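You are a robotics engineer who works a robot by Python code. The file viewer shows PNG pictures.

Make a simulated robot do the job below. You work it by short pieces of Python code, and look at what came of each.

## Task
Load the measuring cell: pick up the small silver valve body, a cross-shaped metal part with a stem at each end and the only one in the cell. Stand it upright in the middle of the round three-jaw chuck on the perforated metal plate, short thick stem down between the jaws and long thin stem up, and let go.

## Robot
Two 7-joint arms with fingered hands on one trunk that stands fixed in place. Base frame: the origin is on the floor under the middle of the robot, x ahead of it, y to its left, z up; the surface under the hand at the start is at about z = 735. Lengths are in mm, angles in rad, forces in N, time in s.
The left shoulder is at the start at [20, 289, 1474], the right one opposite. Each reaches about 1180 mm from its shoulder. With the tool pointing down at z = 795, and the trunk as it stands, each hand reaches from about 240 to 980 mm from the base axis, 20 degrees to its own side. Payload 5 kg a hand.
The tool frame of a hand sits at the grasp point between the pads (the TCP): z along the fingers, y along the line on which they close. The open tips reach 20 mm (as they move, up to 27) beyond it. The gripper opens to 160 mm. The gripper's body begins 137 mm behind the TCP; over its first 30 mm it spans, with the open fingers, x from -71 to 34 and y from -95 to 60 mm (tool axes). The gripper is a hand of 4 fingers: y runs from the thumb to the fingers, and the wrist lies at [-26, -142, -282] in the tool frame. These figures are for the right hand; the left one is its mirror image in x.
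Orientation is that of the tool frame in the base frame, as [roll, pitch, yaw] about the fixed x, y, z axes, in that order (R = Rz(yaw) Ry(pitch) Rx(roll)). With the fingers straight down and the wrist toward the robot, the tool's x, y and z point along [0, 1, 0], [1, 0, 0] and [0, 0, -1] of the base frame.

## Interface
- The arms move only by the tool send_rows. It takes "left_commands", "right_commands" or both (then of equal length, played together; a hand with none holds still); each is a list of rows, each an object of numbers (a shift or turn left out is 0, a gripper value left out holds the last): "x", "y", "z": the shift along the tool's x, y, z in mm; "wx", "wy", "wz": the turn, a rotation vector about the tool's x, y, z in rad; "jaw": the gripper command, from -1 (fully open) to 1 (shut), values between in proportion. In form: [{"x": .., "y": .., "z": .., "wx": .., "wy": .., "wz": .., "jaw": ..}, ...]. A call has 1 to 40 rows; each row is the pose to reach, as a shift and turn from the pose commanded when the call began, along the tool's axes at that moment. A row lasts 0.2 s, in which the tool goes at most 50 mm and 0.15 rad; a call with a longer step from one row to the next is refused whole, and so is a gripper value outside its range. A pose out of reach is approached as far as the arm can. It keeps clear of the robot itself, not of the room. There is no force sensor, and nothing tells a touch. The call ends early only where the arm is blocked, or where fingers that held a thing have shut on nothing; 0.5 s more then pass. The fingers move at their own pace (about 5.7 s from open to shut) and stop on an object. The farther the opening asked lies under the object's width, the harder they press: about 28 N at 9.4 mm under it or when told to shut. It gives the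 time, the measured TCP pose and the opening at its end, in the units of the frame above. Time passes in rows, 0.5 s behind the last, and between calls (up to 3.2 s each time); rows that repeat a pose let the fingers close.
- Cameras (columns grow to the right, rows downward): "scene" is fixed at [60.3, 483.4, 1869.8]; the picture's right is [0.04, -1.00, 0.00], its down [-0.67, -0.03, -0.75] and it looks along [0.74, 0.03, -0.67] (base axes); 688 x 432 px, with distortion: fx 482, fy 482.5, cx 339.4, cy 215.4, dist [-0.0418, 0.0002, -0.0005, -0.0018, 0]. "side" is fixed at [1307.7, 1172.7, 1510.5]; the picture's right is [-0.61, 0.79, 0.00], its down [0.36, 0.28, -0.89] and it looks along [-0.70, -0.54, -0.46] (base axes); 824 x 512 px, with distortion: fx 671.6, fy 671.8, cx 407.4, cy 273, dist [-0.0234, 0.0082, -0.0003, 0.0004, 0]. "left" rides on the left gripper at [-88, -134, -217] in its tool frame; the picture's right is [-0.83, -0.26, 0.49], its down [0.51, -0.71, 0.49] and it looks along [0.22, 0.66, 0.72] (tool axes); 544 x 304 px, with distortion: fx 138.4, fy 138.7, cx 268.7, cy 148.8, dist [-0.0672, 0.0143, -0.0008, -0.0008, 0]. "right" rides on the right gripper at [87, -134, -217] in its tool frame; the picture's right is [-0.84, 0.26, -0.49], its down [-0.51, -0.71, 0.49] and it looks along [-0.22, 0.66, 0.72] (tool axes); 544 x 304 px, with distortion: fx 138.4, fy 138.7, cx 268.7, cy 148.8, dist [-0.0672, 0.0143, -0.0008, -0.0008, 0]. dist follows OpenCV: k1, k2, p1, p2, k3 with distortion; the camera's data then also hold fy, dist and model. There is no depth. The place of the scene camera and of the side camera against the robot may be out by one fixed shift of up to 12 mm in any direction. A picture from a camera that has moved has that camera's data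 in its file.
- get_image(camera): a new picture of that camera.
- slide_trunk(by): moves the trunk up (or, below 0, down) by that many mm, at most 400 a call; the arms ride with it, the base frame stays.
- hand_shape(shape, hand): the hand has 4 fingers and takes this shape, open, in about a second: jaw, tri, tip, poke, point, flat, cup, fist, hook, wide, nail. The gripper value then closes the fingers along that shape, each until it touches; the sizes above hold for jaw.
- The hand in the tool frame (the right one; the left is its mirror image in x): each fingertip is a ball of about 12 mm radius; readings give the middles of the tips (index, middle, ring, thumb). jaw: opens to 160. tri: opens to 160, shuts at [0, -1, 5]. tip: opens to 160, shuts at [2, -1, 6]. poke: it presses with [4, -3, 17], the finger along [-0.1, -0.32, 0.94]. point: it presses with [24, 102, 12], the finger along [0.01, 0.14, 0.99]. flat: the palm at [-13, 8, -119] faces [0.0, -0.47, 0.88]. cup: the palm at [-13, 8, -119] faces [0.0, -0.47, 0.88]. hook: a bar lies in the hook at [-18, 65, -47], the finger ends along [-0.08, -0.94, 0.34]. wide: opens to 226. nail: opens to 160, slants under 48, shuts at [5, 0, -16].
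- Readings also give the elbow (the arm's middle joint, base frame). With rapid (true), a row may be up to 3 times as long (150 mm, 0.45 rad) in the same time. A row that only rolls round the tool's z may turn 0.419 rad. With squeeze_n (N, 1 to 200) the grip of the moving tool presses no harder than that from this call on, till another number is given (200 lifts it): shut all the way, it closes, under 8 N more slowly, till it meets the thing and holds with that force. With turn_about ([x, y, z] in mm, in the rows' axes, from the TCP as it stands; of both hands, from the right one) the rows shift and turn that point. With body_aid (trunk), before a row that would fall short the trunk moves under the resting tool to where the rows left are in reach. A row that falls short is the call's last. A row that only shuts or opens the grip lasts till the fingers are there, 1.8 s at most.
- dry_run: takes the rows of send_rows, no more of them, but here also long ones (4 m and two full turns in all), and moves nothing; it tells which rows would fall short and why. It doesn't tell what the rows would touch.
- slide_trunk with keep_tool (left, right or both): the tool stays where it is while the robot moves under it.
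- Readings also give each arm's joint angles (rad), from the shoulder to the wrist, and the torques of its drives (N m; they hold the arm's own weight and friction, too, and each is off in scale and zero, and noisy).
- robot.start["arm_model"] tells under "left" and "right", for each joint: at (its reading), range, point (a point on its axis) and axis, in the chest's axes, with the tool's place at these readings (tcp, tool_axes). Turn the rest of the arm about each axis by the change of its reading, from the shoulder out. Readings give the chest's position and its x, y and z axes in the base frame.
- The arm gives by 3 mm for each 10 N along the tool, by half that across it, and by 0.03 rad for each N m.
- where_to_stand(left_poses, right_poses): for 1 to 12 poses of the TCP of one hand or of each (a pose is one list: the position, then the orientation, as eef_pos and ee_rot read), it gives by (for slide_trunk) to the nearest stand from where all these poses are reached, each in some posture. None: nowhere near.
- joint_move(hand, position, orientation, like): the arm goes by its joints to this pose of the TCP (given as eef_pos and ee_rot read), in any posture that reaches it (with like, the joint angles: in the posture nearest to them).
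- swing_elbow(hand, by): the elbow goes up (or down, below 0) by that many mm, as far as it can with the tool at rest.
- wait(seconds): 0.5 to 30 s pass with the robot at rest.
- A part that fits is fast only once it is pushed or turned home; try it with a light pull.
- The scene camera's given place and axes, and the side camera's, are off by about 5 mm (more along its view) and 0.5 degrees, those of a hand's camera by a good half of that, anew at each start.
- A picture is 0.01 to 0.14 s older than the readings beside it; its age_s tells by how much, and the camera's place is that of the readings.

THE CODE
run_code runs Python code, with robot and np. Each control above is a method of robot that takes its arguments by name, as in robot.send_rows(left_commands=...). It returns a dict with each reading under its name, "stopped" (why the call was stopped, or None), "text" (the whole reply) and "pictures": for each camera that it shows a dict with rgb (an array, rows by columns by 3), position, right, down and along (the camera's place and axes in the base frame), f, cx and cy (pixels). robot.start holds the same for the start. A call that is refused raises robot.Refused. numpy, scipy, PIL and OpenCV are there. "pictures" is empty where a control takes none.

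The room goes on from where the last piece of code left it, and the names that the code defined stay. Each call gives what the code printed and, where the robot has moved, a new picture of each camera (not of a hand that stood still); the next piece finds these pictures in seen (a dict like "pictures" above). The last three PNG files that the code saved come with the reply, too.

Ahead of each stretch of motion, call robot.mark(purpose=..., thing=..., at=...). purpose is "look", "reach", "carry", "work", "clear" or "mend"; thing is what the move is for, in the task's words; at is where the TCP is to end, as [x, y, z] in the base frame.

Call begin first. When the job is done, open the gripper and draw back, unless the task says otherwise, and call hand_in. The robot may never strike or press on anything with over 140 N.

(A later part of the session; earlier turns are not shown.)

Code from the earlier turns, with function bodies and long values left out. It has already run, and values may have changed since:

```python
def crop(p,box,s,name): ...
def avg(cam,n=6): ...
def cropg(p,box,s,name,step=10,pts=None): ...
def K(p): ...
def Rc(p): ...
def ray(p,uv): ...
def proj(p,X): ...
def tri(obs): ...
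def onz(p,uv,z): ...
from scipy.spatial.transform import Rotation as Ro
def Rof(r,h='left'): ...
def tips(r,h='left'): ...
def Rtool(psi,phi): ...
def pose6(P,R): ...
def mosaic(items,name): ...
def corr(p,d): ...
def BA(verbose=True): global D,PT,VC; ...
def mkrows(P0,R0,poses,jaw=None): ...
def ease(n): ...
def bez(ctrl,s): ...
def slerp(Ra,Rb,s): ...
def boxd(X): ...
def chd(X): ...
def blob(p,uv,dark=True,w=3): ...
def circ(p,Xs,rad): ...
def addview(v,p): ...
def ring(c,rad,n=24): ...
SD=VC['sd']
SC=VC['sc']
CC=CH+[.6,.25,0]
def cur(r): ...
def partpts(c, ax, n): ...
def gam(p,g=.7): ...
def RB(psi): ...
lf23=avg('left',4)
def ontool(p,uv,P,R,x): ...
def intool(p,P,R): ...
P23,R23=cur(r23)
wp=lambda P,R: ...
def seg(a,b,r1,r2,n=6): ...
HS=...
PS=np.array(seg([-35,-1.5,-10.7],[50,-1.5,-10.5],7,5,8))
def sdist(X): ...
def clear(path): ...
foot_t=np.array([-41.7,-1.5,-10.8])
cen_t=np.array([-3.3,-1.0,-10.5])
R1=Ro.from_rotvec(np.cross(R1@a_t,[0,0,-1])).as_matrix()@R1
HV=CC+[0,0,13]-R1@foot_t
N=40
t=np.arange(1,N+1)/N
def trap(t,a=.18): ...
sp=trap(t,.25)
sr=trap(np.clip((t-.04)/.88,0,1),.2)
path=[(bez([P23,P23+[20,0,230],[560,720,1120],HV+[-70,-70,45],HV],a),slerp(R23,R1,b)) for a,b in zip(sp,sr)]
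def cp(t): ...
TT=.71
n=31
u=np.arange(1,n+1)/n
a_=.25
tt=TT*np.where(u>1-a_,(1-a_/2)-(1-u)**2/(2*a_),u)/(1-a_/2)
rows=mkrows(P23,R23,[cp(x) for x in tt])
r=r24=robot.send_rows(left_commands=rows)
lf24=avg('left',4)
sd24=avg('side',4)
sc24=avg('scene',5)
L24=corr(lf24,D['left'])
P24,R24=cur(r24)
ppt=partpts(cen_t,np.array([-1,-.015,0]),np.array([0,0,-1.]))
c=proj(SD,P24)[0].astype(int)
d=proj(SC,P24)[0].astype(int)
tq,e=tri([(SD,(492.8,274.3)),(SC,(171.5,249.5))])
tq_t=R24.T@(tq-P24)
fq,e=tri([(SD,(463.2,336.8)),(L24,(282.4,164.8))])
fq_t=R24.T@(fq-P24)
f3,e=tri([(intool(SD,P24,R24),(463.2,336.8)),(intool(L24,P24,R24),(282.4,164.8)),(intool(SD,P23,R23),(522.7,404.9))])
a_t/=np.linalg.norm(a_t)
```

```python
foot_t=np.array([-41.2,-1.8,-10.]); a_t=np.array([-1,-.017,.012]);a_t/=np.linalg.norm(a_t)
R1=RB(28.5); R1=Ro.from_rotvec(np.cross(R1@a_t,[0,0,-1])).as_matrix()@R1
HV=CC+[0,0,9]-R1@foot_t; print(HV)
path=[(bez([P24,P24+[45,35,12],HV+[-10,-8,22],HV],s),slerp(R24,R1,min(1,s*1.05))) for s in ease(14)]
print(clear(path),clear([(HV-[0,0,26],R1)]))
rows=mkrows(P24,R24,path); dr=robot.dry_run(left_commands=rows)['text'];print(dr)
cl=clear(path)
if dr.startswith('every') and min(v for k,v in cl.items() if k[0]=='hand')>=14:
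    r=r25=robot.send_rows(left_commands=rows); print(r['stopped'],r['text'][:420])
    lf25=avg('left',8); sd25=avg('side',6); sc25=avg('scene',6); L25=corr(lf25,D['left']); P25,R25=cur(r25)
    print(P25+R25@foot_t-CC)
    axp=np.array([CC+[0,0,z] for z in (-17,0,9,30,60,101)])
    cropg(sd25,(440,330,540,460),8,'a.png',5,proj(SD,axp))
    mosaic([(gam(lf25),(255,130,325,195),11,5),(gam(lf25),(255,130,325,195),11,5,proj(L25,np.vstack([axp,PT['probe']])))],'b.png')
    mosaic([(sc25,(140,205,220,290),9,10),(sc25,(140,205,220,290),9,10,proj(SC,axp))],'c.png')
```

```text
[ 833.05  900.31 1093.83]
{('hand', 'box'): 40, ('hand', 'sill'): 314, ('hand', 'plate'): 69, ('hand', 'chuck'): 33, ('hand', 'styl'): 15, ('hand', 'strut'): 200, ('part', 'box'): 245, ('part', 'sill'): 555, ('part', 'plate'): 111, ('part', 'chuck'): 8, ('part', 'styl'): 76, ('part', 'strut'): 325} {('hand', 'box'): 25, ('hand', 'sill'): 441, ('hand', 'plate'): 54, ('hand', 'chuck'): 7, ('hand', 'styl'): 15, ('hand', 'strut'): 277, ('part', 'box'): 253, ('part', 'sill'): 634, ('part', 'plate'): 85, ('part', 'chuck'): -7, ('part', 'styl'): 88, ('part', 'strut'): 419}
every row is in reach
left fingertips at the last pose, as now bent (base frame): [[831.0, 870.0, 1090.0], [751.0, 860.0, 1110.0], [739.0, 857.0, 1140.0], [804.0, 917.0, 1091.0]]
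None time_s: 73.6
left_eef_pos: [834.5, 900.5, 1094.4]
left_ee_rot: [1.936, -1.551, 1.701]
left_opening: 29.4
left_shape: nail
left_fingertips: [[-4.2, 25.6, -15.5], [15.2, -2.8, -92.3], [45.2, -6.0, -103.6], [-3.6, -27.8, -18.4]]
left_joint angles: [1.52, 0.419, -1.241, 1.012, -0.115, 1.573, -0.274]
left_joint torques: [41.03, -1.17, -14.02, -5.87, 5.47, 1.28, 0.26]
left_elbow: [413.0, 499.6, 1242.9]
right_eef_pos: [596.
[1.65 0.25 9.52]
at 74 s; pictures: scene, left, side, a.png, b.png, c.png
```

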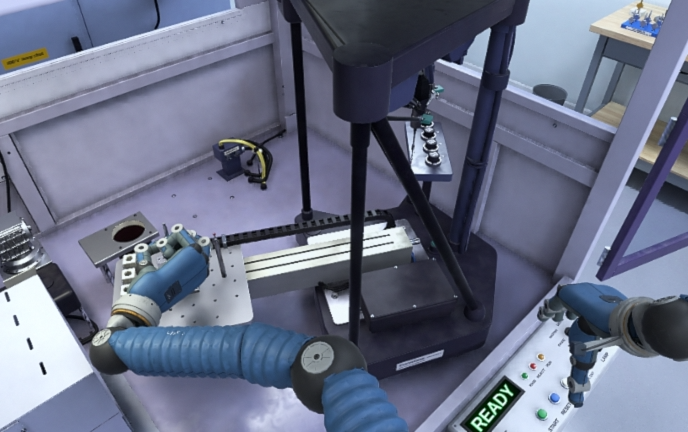

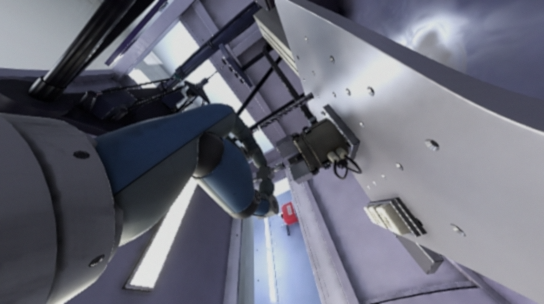

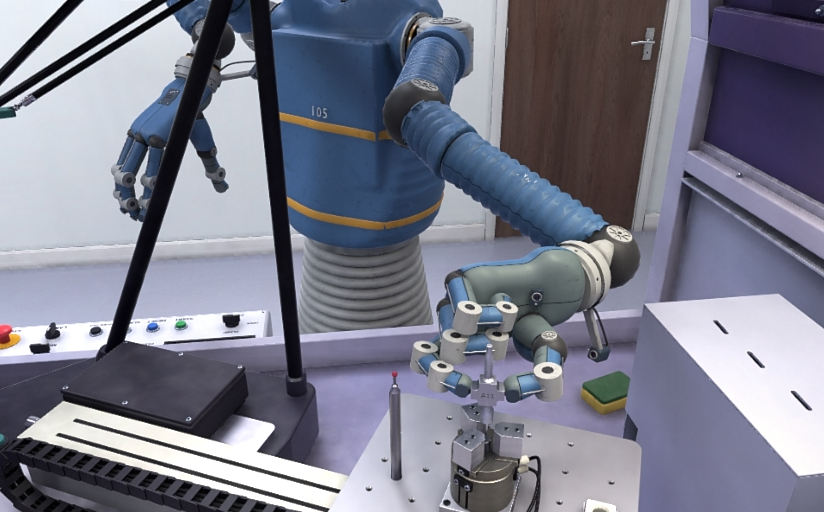

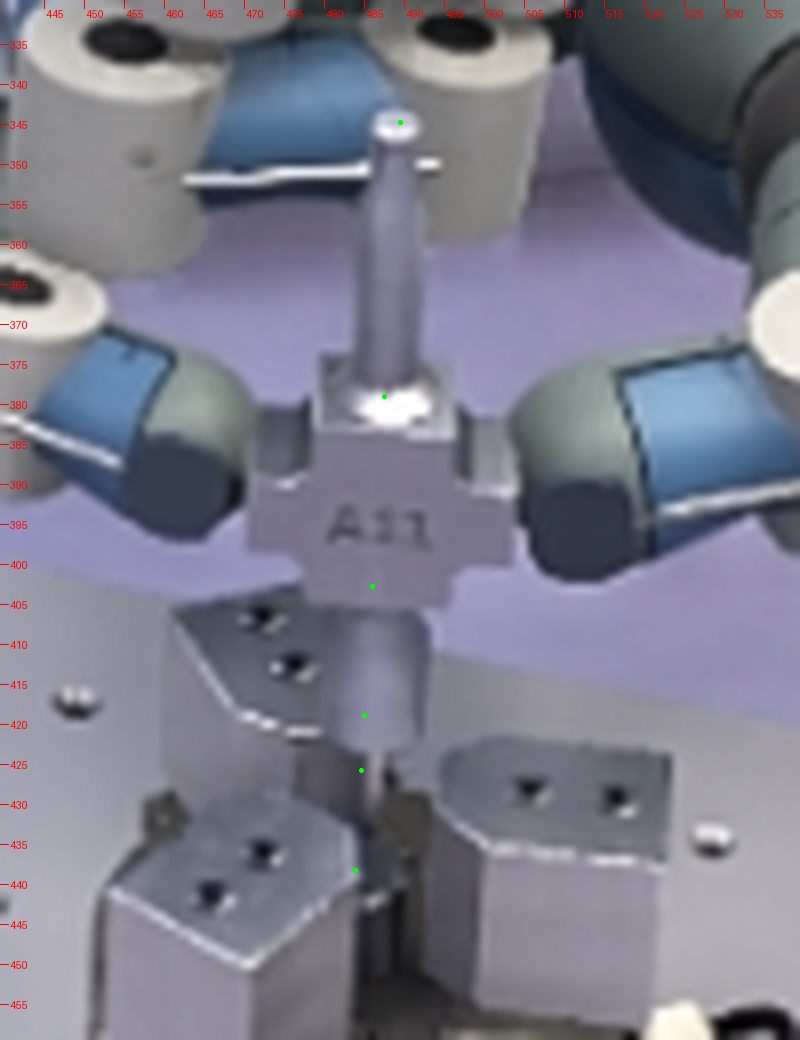

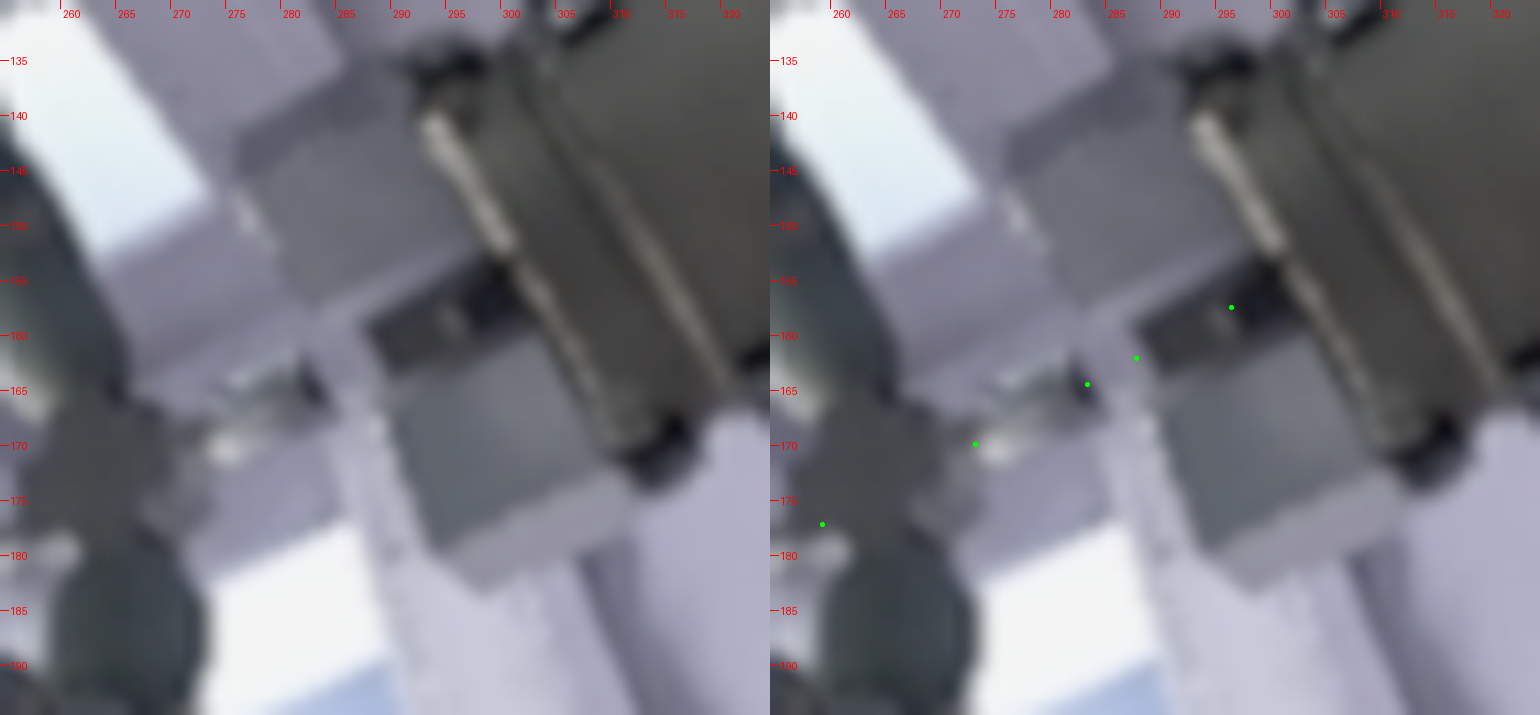

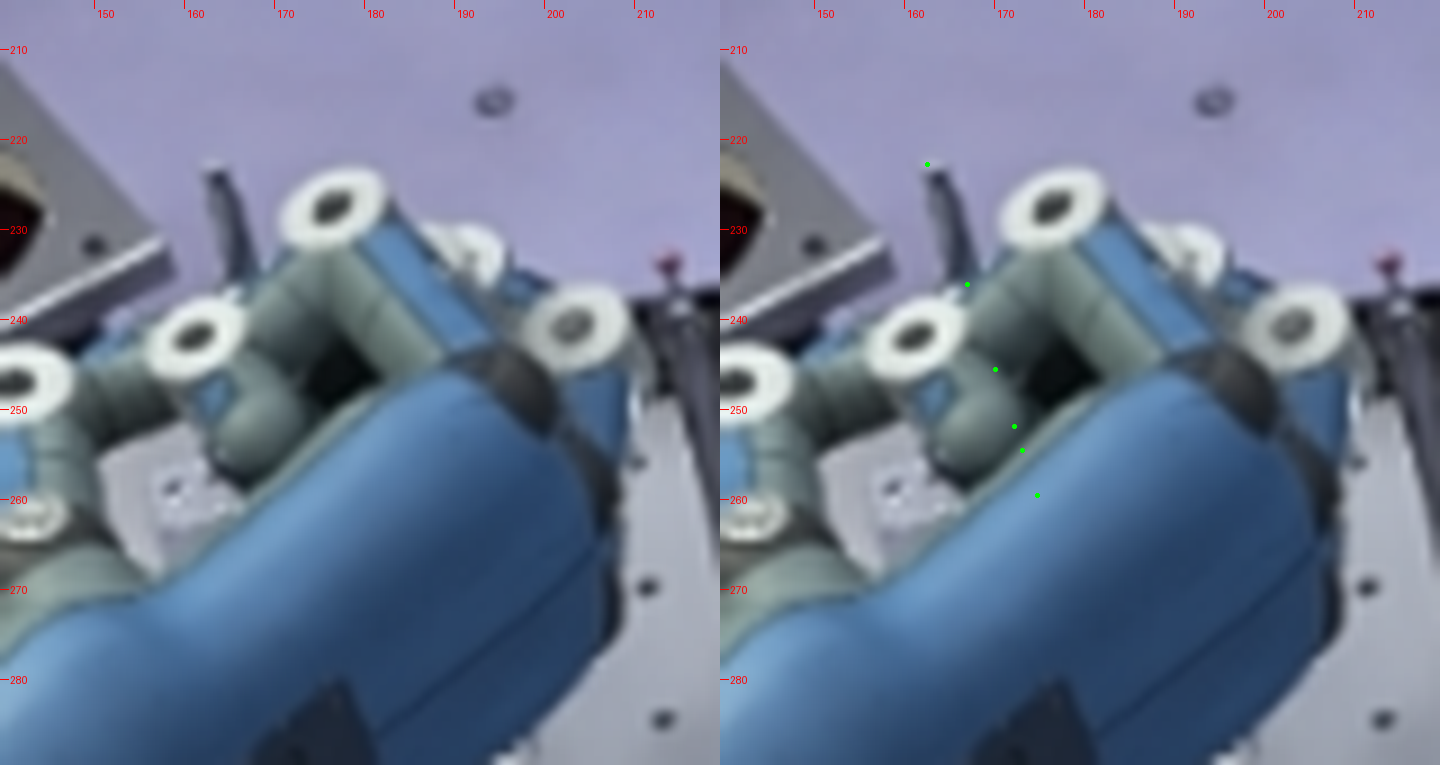

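```python
tq,e=tri([(SD,(489.0,345.1)),(SC,(162.9,222.7))]);print(tq-CC,e)
fq,e=tri([(SD,(485.7,419.3)),(L25,(282.7,165.2))]);print(fq-CC,e,onz(SD,(485.7,419.3),CC[2]+9.5)-CC)
off=(fq-CC+onz(SD,(485.7,419.3),CC[2]+9.5)-CC)/2; print(off)
if np.hypot(*off[:2])<2.5:
    path=[(P25+np.r_[-off[:2]*.8*min(1,s/.35),-15*s],R25) for s in ease(7)]
    r=r26=robot.send_rows(left_commands=mkrows(P25,R25,path)); print(r['stopped'],r['text'][:420])
    lf26=avg('left',6); sd26=avg('side',6); sc26=avg('scene',6); L26=corr(lf26,D['left']); P26,R26=cur(r26)
    print(P26+R26@foot_t-CC)
    axp=np.array([CC+[0,0,z] for z in (-17,-5.5,0,30,60,86)])
    cropg(sd26,(440,330,540,460),8,'a.png',5,proj(SD,axp))
    mosaic([(gam(lf25),(245,135,315,200),11,5),(gam(lf26),(245,135,315,200),11,5,proj(L26,axp))],'b.png')
    mosaic([(sc26,(140,205,220,290),9,10),(sc26,(140,205,220,290),9,10,proj(SC,axp))],'c.png')
```

```text
[  0.45  -0.48 100.65] [0.1, 0.1]
[ 1.06  0.97 10.43] [0.6, 0.6] [0.57 1.07 9.5 ]
[0.82 1.02 9.96]
None time_s: 75.3
left_eef_pos: [832.5, 899.9, 1079.5]
left_ee_rot: [1.936, -1.551, 1.701]
left_opening: 29.4
left_shape: nail
left_fingertips: [[-4.2, 25.6, -15.5], [15.2, -2.8, -92.3], [45.2, -6.0, -103.6], [-3.6, -27.8, -18.4]]
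left_joint angles: [1.499, 0.422, -1.223, 1.0, -0.106, 1.569, -0.29]
left_joint torques: [40.62, 0.06, -12.51, -7.1, 5.46, 1.46, 0.29]
left_elbow: [415.1, 501.1, 1232.5]
right_eef_pos: [596.3, 6
[-0.35 -0.35 -5.38]
at 75 s; pictures: scene, left, side, a.png, b.png, c.png
```

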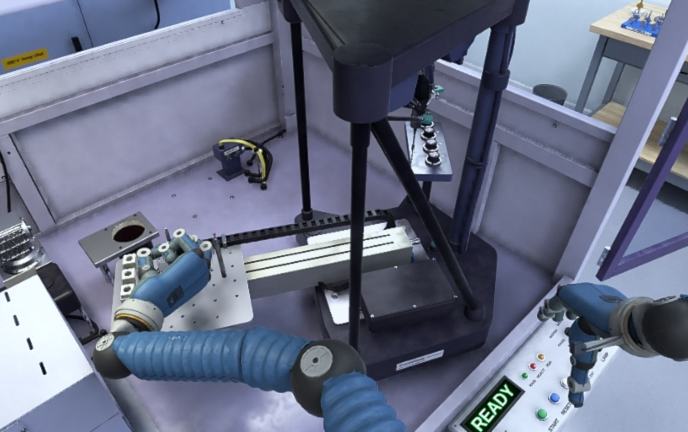

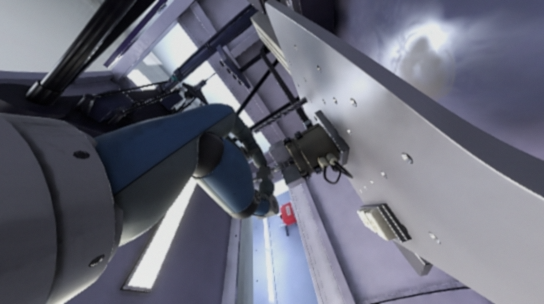

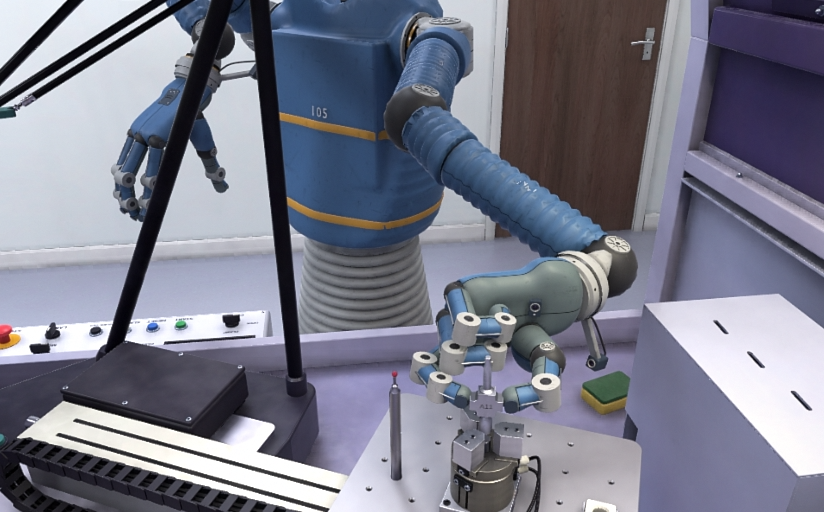

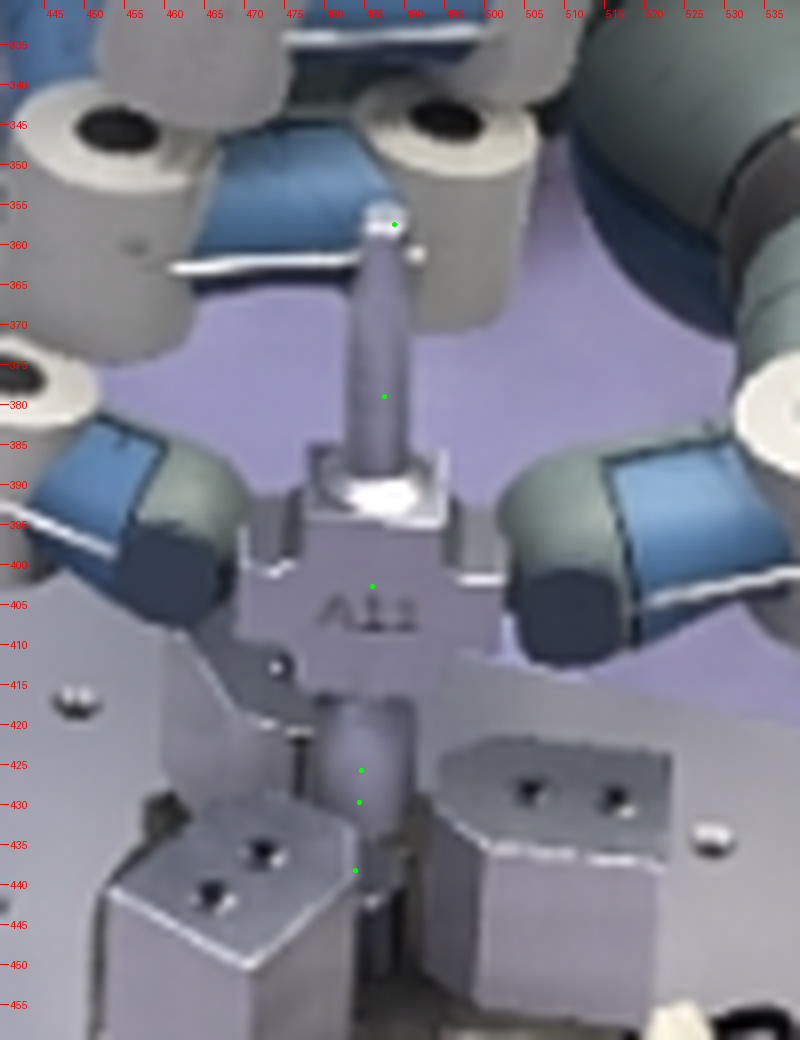

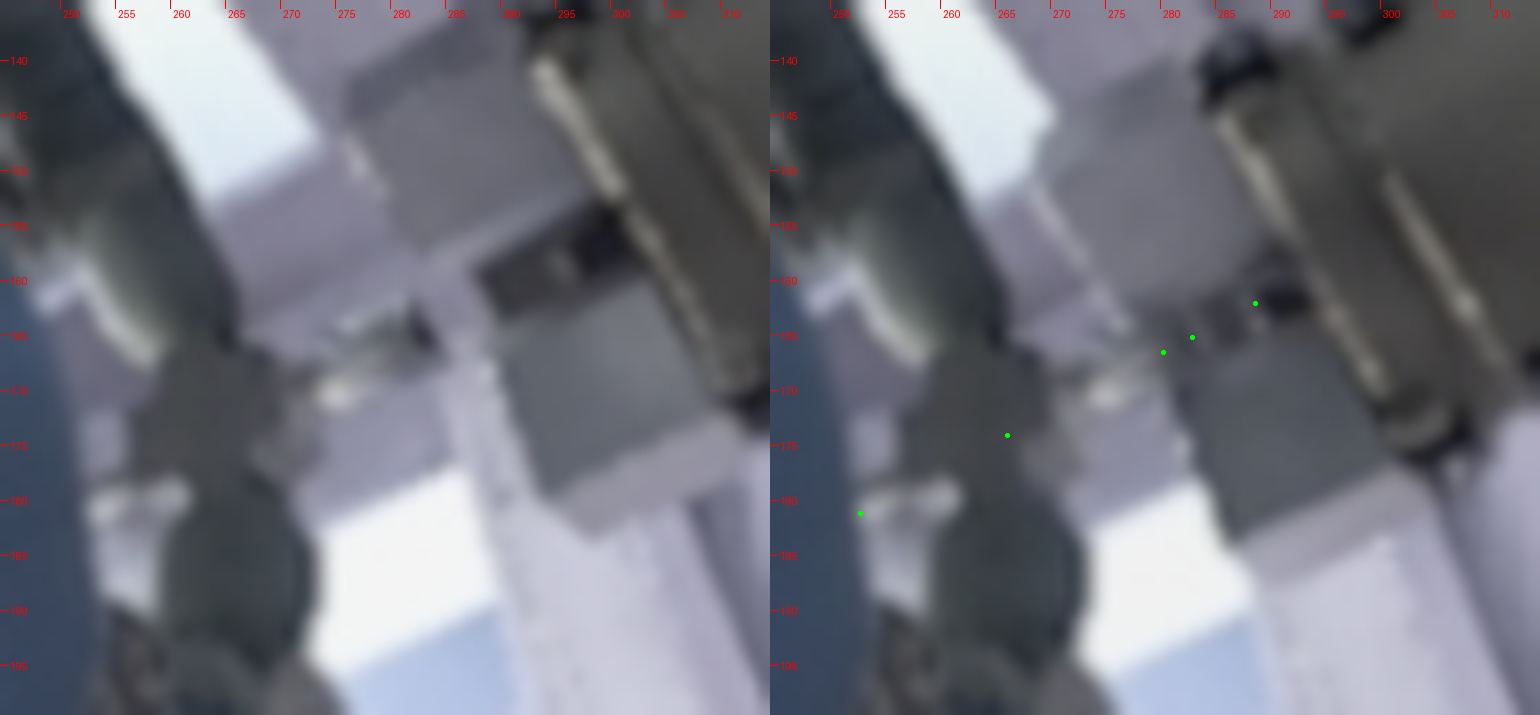

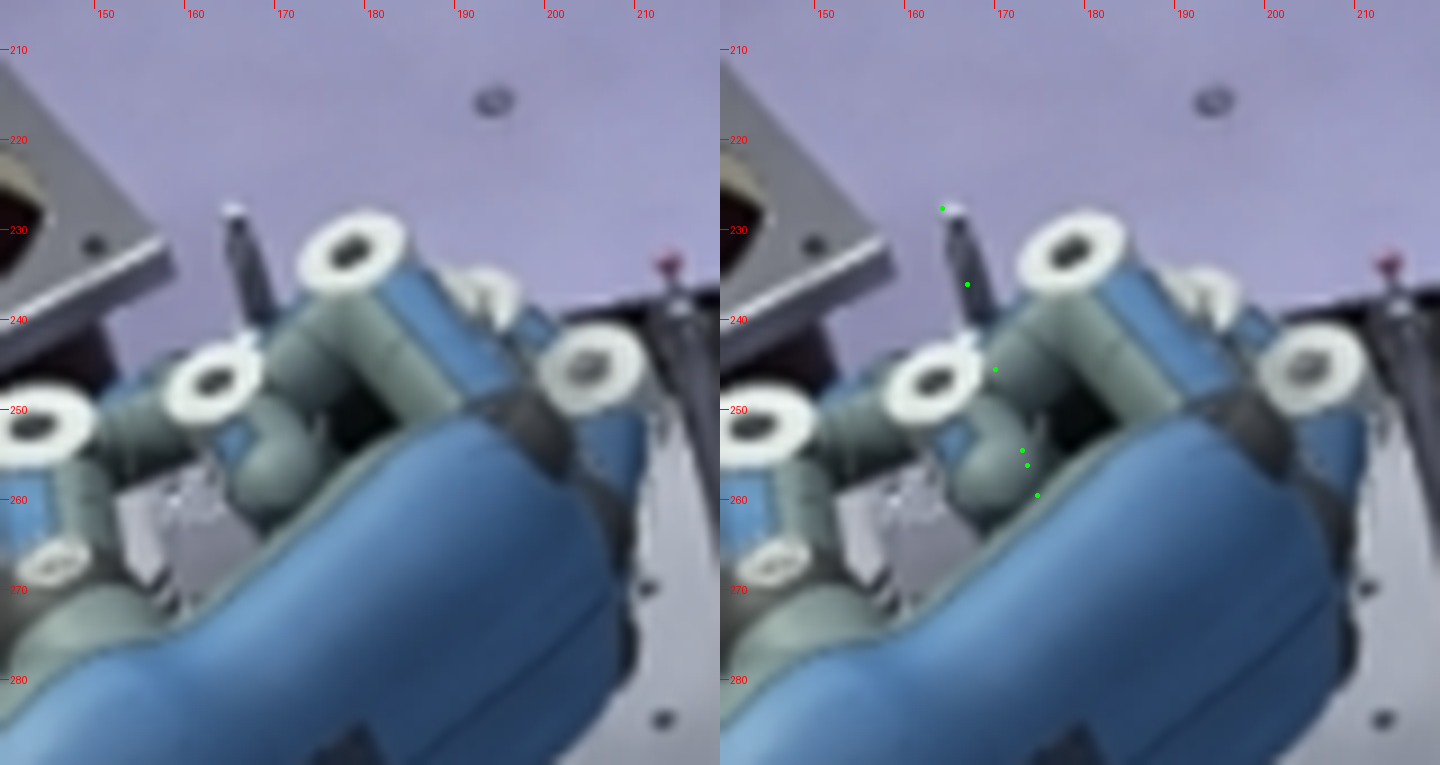

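```python
path=[(P26+np.r_[0,.3*s,-11.5*s],R26) for s in ease(7)]
r=r27=robot.send_rows(left_commands=mkrows(P26,R26,path)); print(r['stopped'],r['text'][:420])
lf27=avg('left',6); sd27=avg('side',6); sc27=avg('scene',6); L27=corr(lf27,D['left']); P27,R27=cur(r27)
print(P27+R27@foot_t-CC)
axp=np.array([CC+[0,0,z] for z in (-17,0,30,74)])
cropg(sd27,(400,330,570,470),7,'a.png',5,proj(SD,axp))
mosaic([(gam(lf26,.5),(255,145,305,190),15,5),(gam(lf27,.5),(255,145,305,190),15,5)],'b.png')
mosaic([(gam(sd26),(468,412,502,455),18,5),(gam(sd27),(468,412,502,455),18,5)],'c.png')
```

```text
None time_s: 76.7
left_eef_pos: [831.7, 899.0, 1069.7]
left_ee_rot: [1.792, -1.552, 1.845]
left_opening: 29.4
left_shape: nail
left_fingertips: [[-4.2, 25.6, -15.5], [15.2, -2.8, -92.3], [45.2, -6.0, -103.6], [-3.6, -27.8, -18.4]]
left_joint angles: [1.485, 0.426, -1.211, 0.991, -0.101, 1.567, -0.302]
left_joint torques: [39.69, -0.25, -13.14, -6.8, 5.13, 1.32, 0.11]
left_elbow: [412.4, 503.5, 1226.9]
right_eef_pos: [596.
[ -1.04  -1.19 -15.21]
at 77 s; pictures: scene, left, side, a.png, b.png, c.png
```

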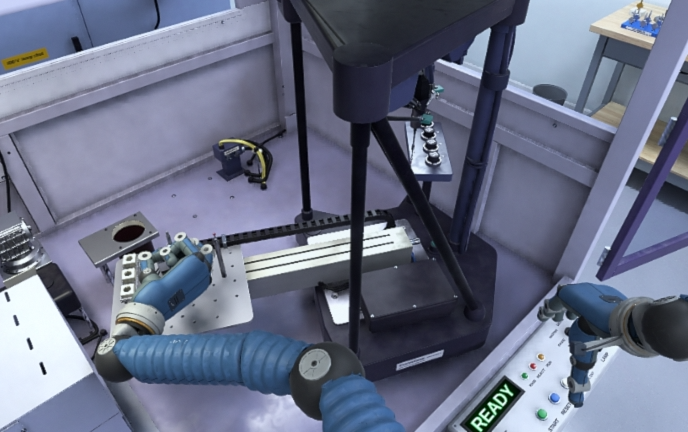

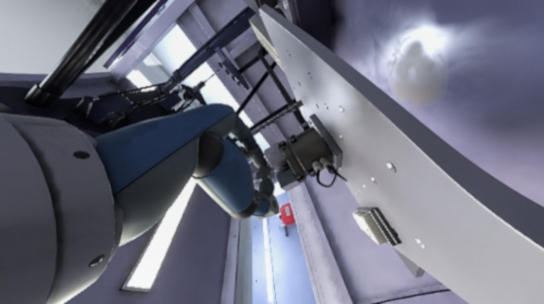

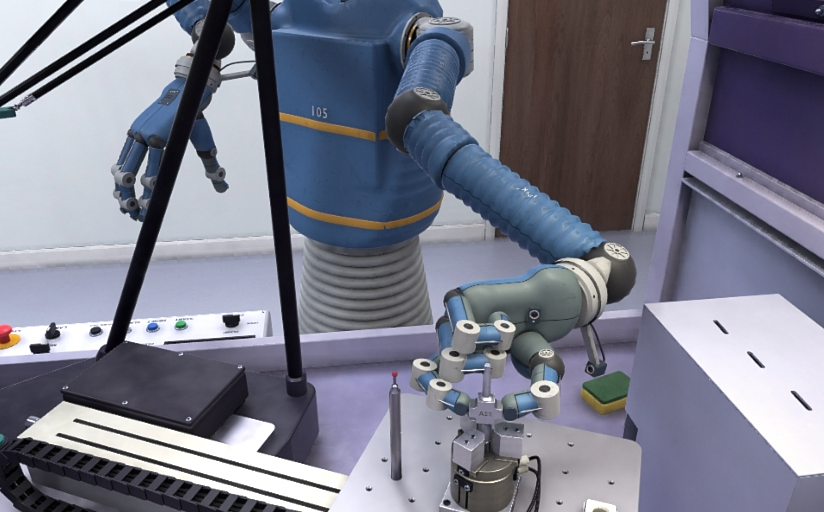

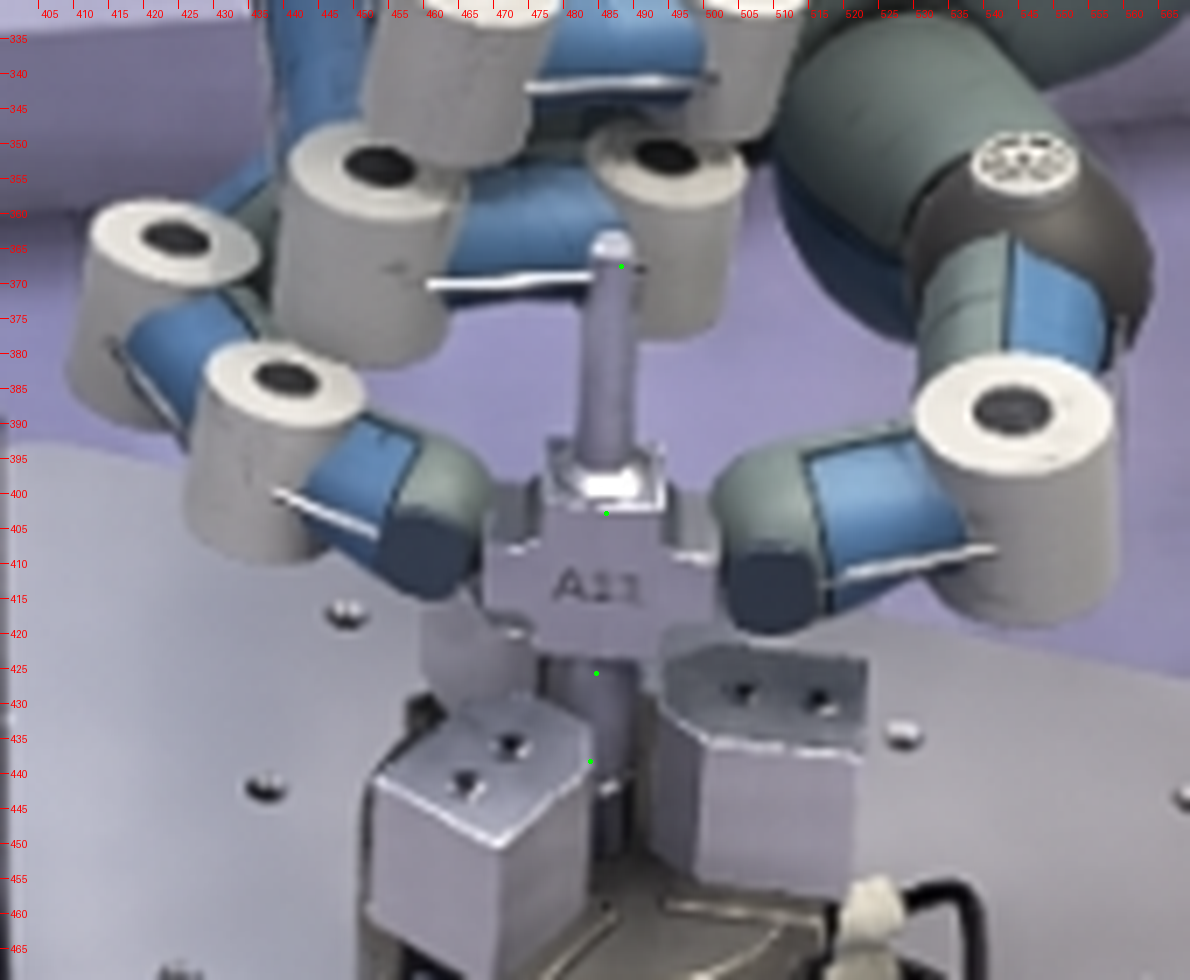

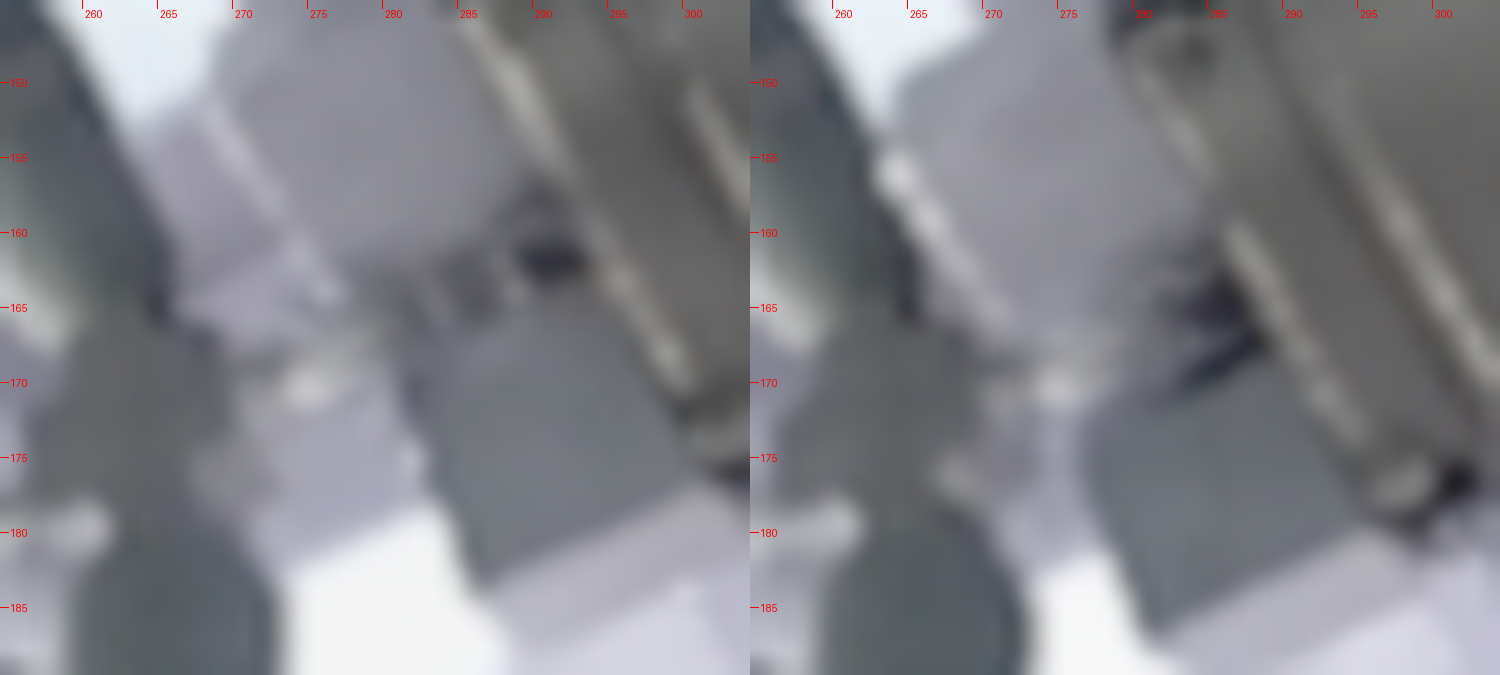

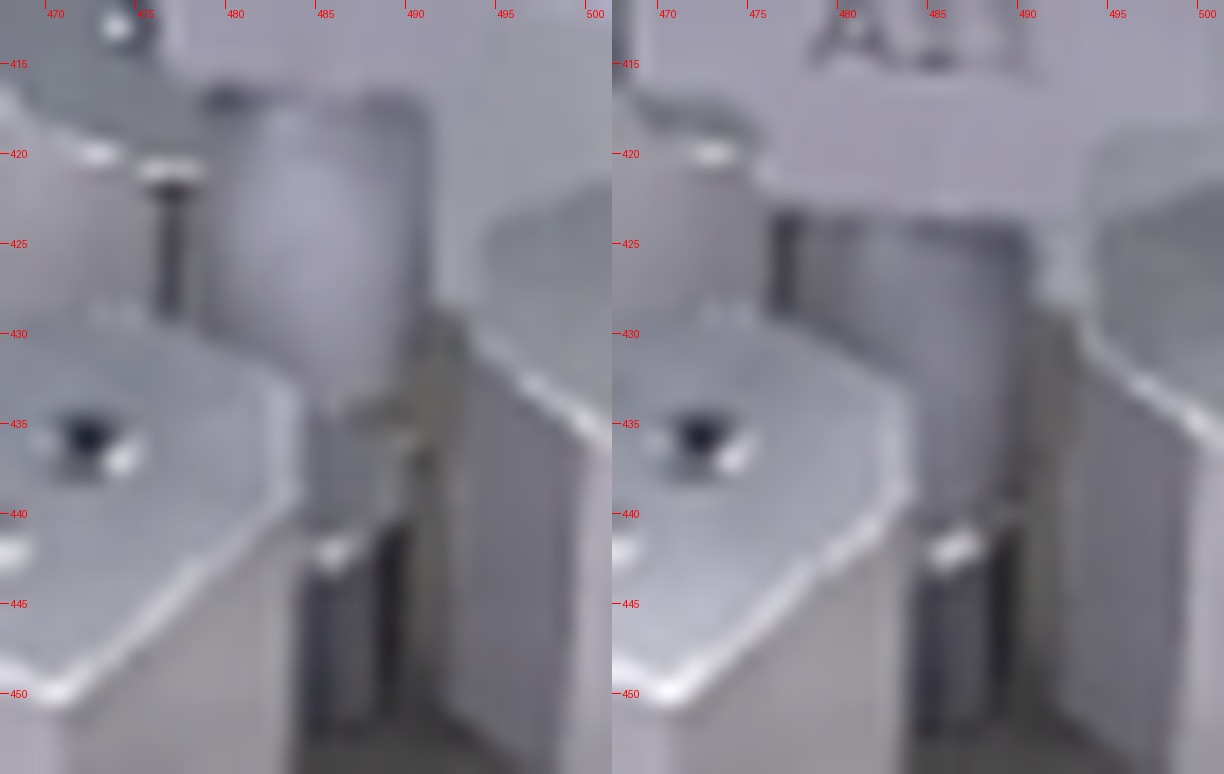

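```python
b=blob(sc27,(166.3,231.2),False,2); print(b,tri([(SD,(487.1,364.3)),(SC,b)])[0]-CC)
OUT=np.array([735,828,1115.])
d=np.array([.4,.6,-1.0])
r=robot.send_rows(left_commands=mkrows(P27,R27,[(P27+d,R27)])); print(r['stopped'],r['left_eef_pos'],r['left_opening'])
robot.mark(purpose='clear',thing='small silver valve body',at=OUT.tolist())
r=r28=robot.send_rows(left_commands=[{'jaw':.44}]); print(r['stopped'],r['text'][:420])
lf28=avg('left',4); sd28=avg('side',6); sc28=avg('scene',6); P28,R28=cur(r28)
cropg(sd28,(380,330,570,470),7,'a.png',5,proj(SD,axp))
mosaic([(sc27,(140,205,220,290),9,10),(sc28,(140,205,220,290),9,10,proj(SC,axp))],'c.png')
```

```text
(np.float64(-184.33739471718175), np.float64(211.5829031326588)) [-93.09 217.21 254.  ]
None [833.4, 900.8, 1069.3] 29.4
None time_s: 78.9
left_eef_pos: [832.9, 901.4, 1068.1]
left_ee_rot: [1.979, -1.552, 1.658]
left_opening: 46.7
left_shape: nail
left_fingertips: [[-4.0, 34.1, -15.3], [16.1, -6.2, -74.3], [45.3, -11.2, -87.2], [-3.0, -37.5, -17.7]]
left_joint angles: [1.482, 0.429, -1.21, 0.983, -0.101, 1.564, -0.302]
left_joint torques: [40.09, 1.1, -13.32, -6.44, 5.31, 1.59, 0.22]
left_elbow: [411.2, 505.0, 1225.4]
right_eef_pos: [596.3,
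at 79 s; pictures: scene, left, side, a.png, c.png
```

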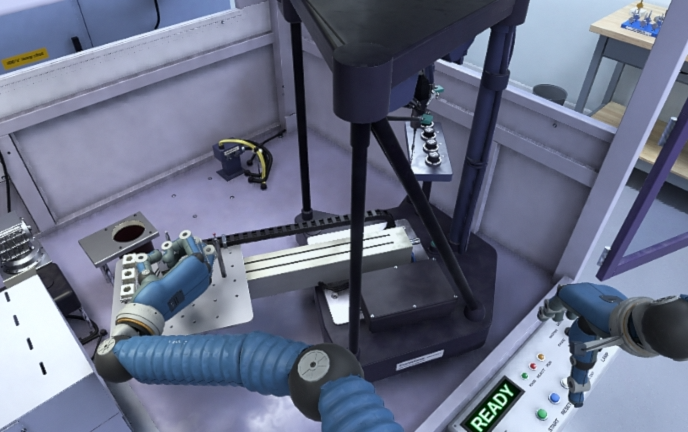

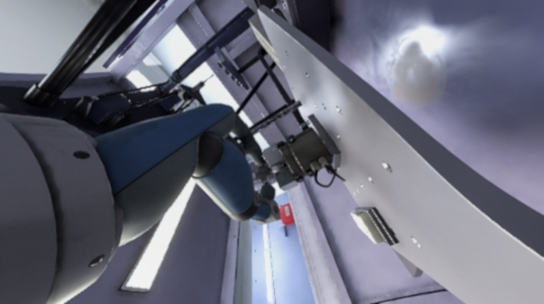

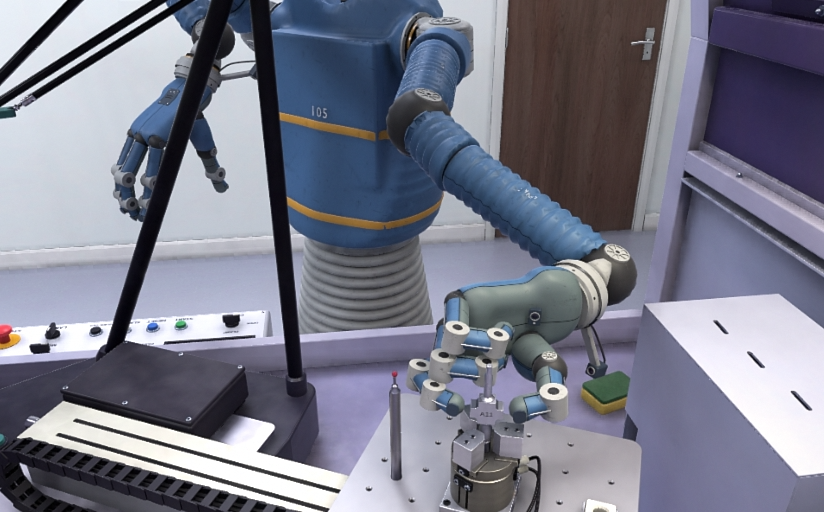

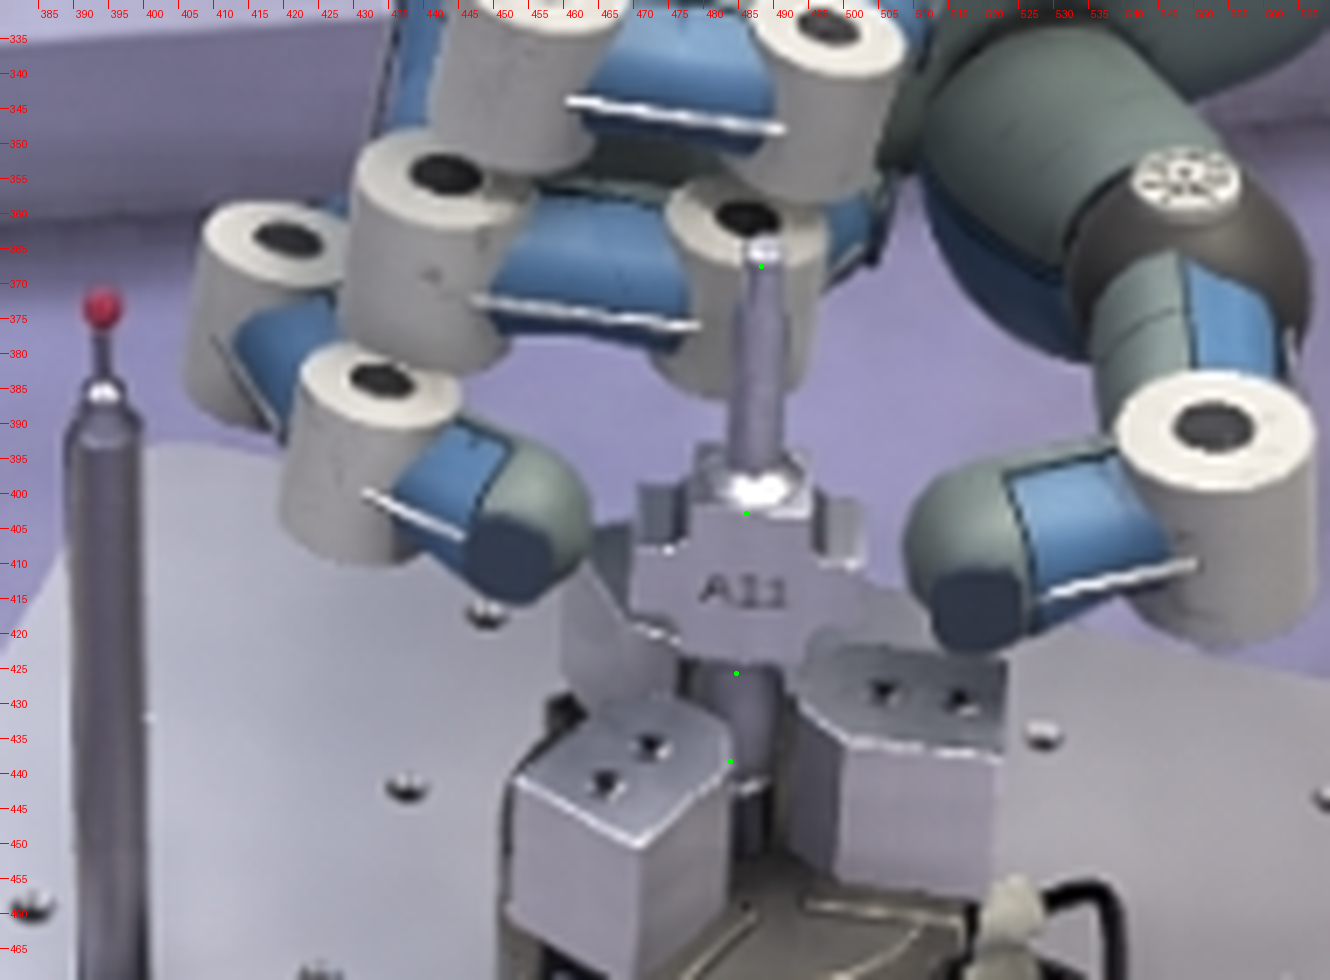

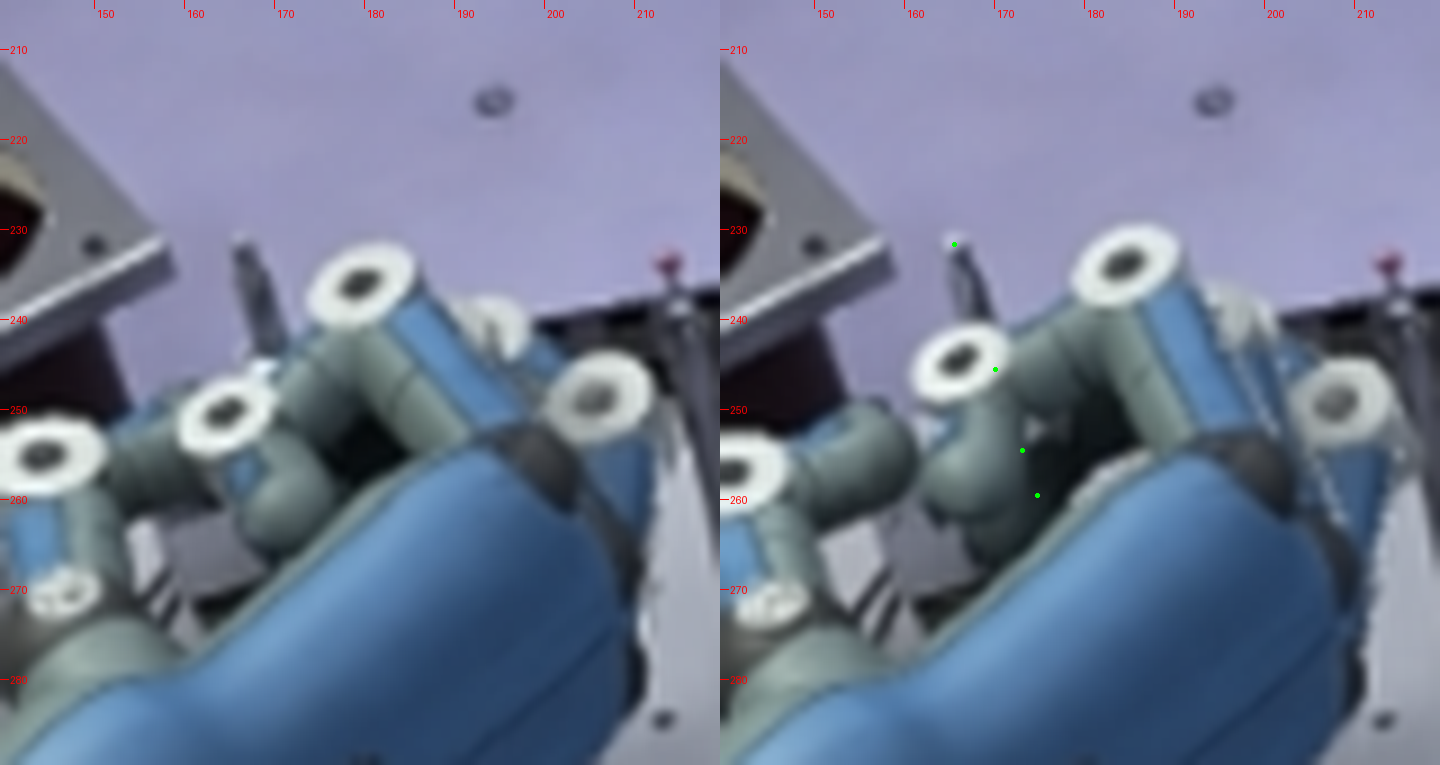

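```python
OUT=np.array([695,808,1105.]); zt=R28[:,2]
robot.mark(purpose='clear',thing='small silver valve body',at=OUT.tolist())
path=[(bez([P28,P28-55*zt+[0,0,14],P28-100*zt+[0,0,30],OUT],s),R28) for s in ease(12)]
cl=clear(path);print(cl); print(np.array([R28.T@(P-P28) for P,R in path[:5]]))
rows=mkrows(P28,R28,path); dr=robot.dry_run(left_commands=rows)['text'];print(dr)
if dr.startswith('every') and cl['hand','box']>15:
    r=r29=robot.send_rows(left_commands=rows); print(r['stopped'],r['text'][:200])
    lf29=avg('left',6); sd29=avg('side',8); sc29=avg('scene',8); L29=corr(lf29,D['left'])
    axp=np.array([CC+[0,0,z] for z in (-17,0,30,76)])
    mosaic([(sd29,(440,345,540,470),7,10,proj(SD,axp)),(sc29,(145,220,205,300),11,10,proj(SC,axp))],'a.png')
    c=proj(L29,CC)[0].astype(int); cropg(gam(lf29),(c[0]-45,c[1]-35,c[0]+40,c[1]+35),11,'b.png',10,proj(L29,axp))
```

```text
{('hand', 'box'): 24, ('hand', 'sill'): 322, ('hand', 'plate'): 56, ('hand', 'chuck'): 8, ('hand', 'styl'): 17, ('hand', 'strut'): 209, ('part', 'box'): 221, ('part', 'sill'): 507, ('part', 'plate'): 86, ('part', 'chuck'): -7, ('part', 'styl'): 87, ('part', 'strut'): 312}
[[  0.83   0.01  -3.24]
 [  3.14   0.06 -12.09]
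 [  6.66   0.18 -25.22]
 [ 11.07   0.48 -41.38]
 [ 15.97   1.16 -59.58]]
every row is in reach
left fingertips at the last pose, as now bent (base frame): [[698.0, 770.0, 1101.0], [627.0, 778.0, 1121.0], [613.0, 776.0, 1150.0], [661.0, 831.0, 1102.0]]
None time_s: 81.8
left_eef_pos: [694.4, 806.2, 1103.3]
left_ee_rot: [2.213, -1.552, 1.423]
left_opening: 46.7
left_shape: nail
left_fingertips: [[-4.0, 34.1, -15.3], [16.1, -5.4, -74.6], [45.3, -11.2, -87.
at 82 s; pictures: scene, left, side, a.png, b.png
```

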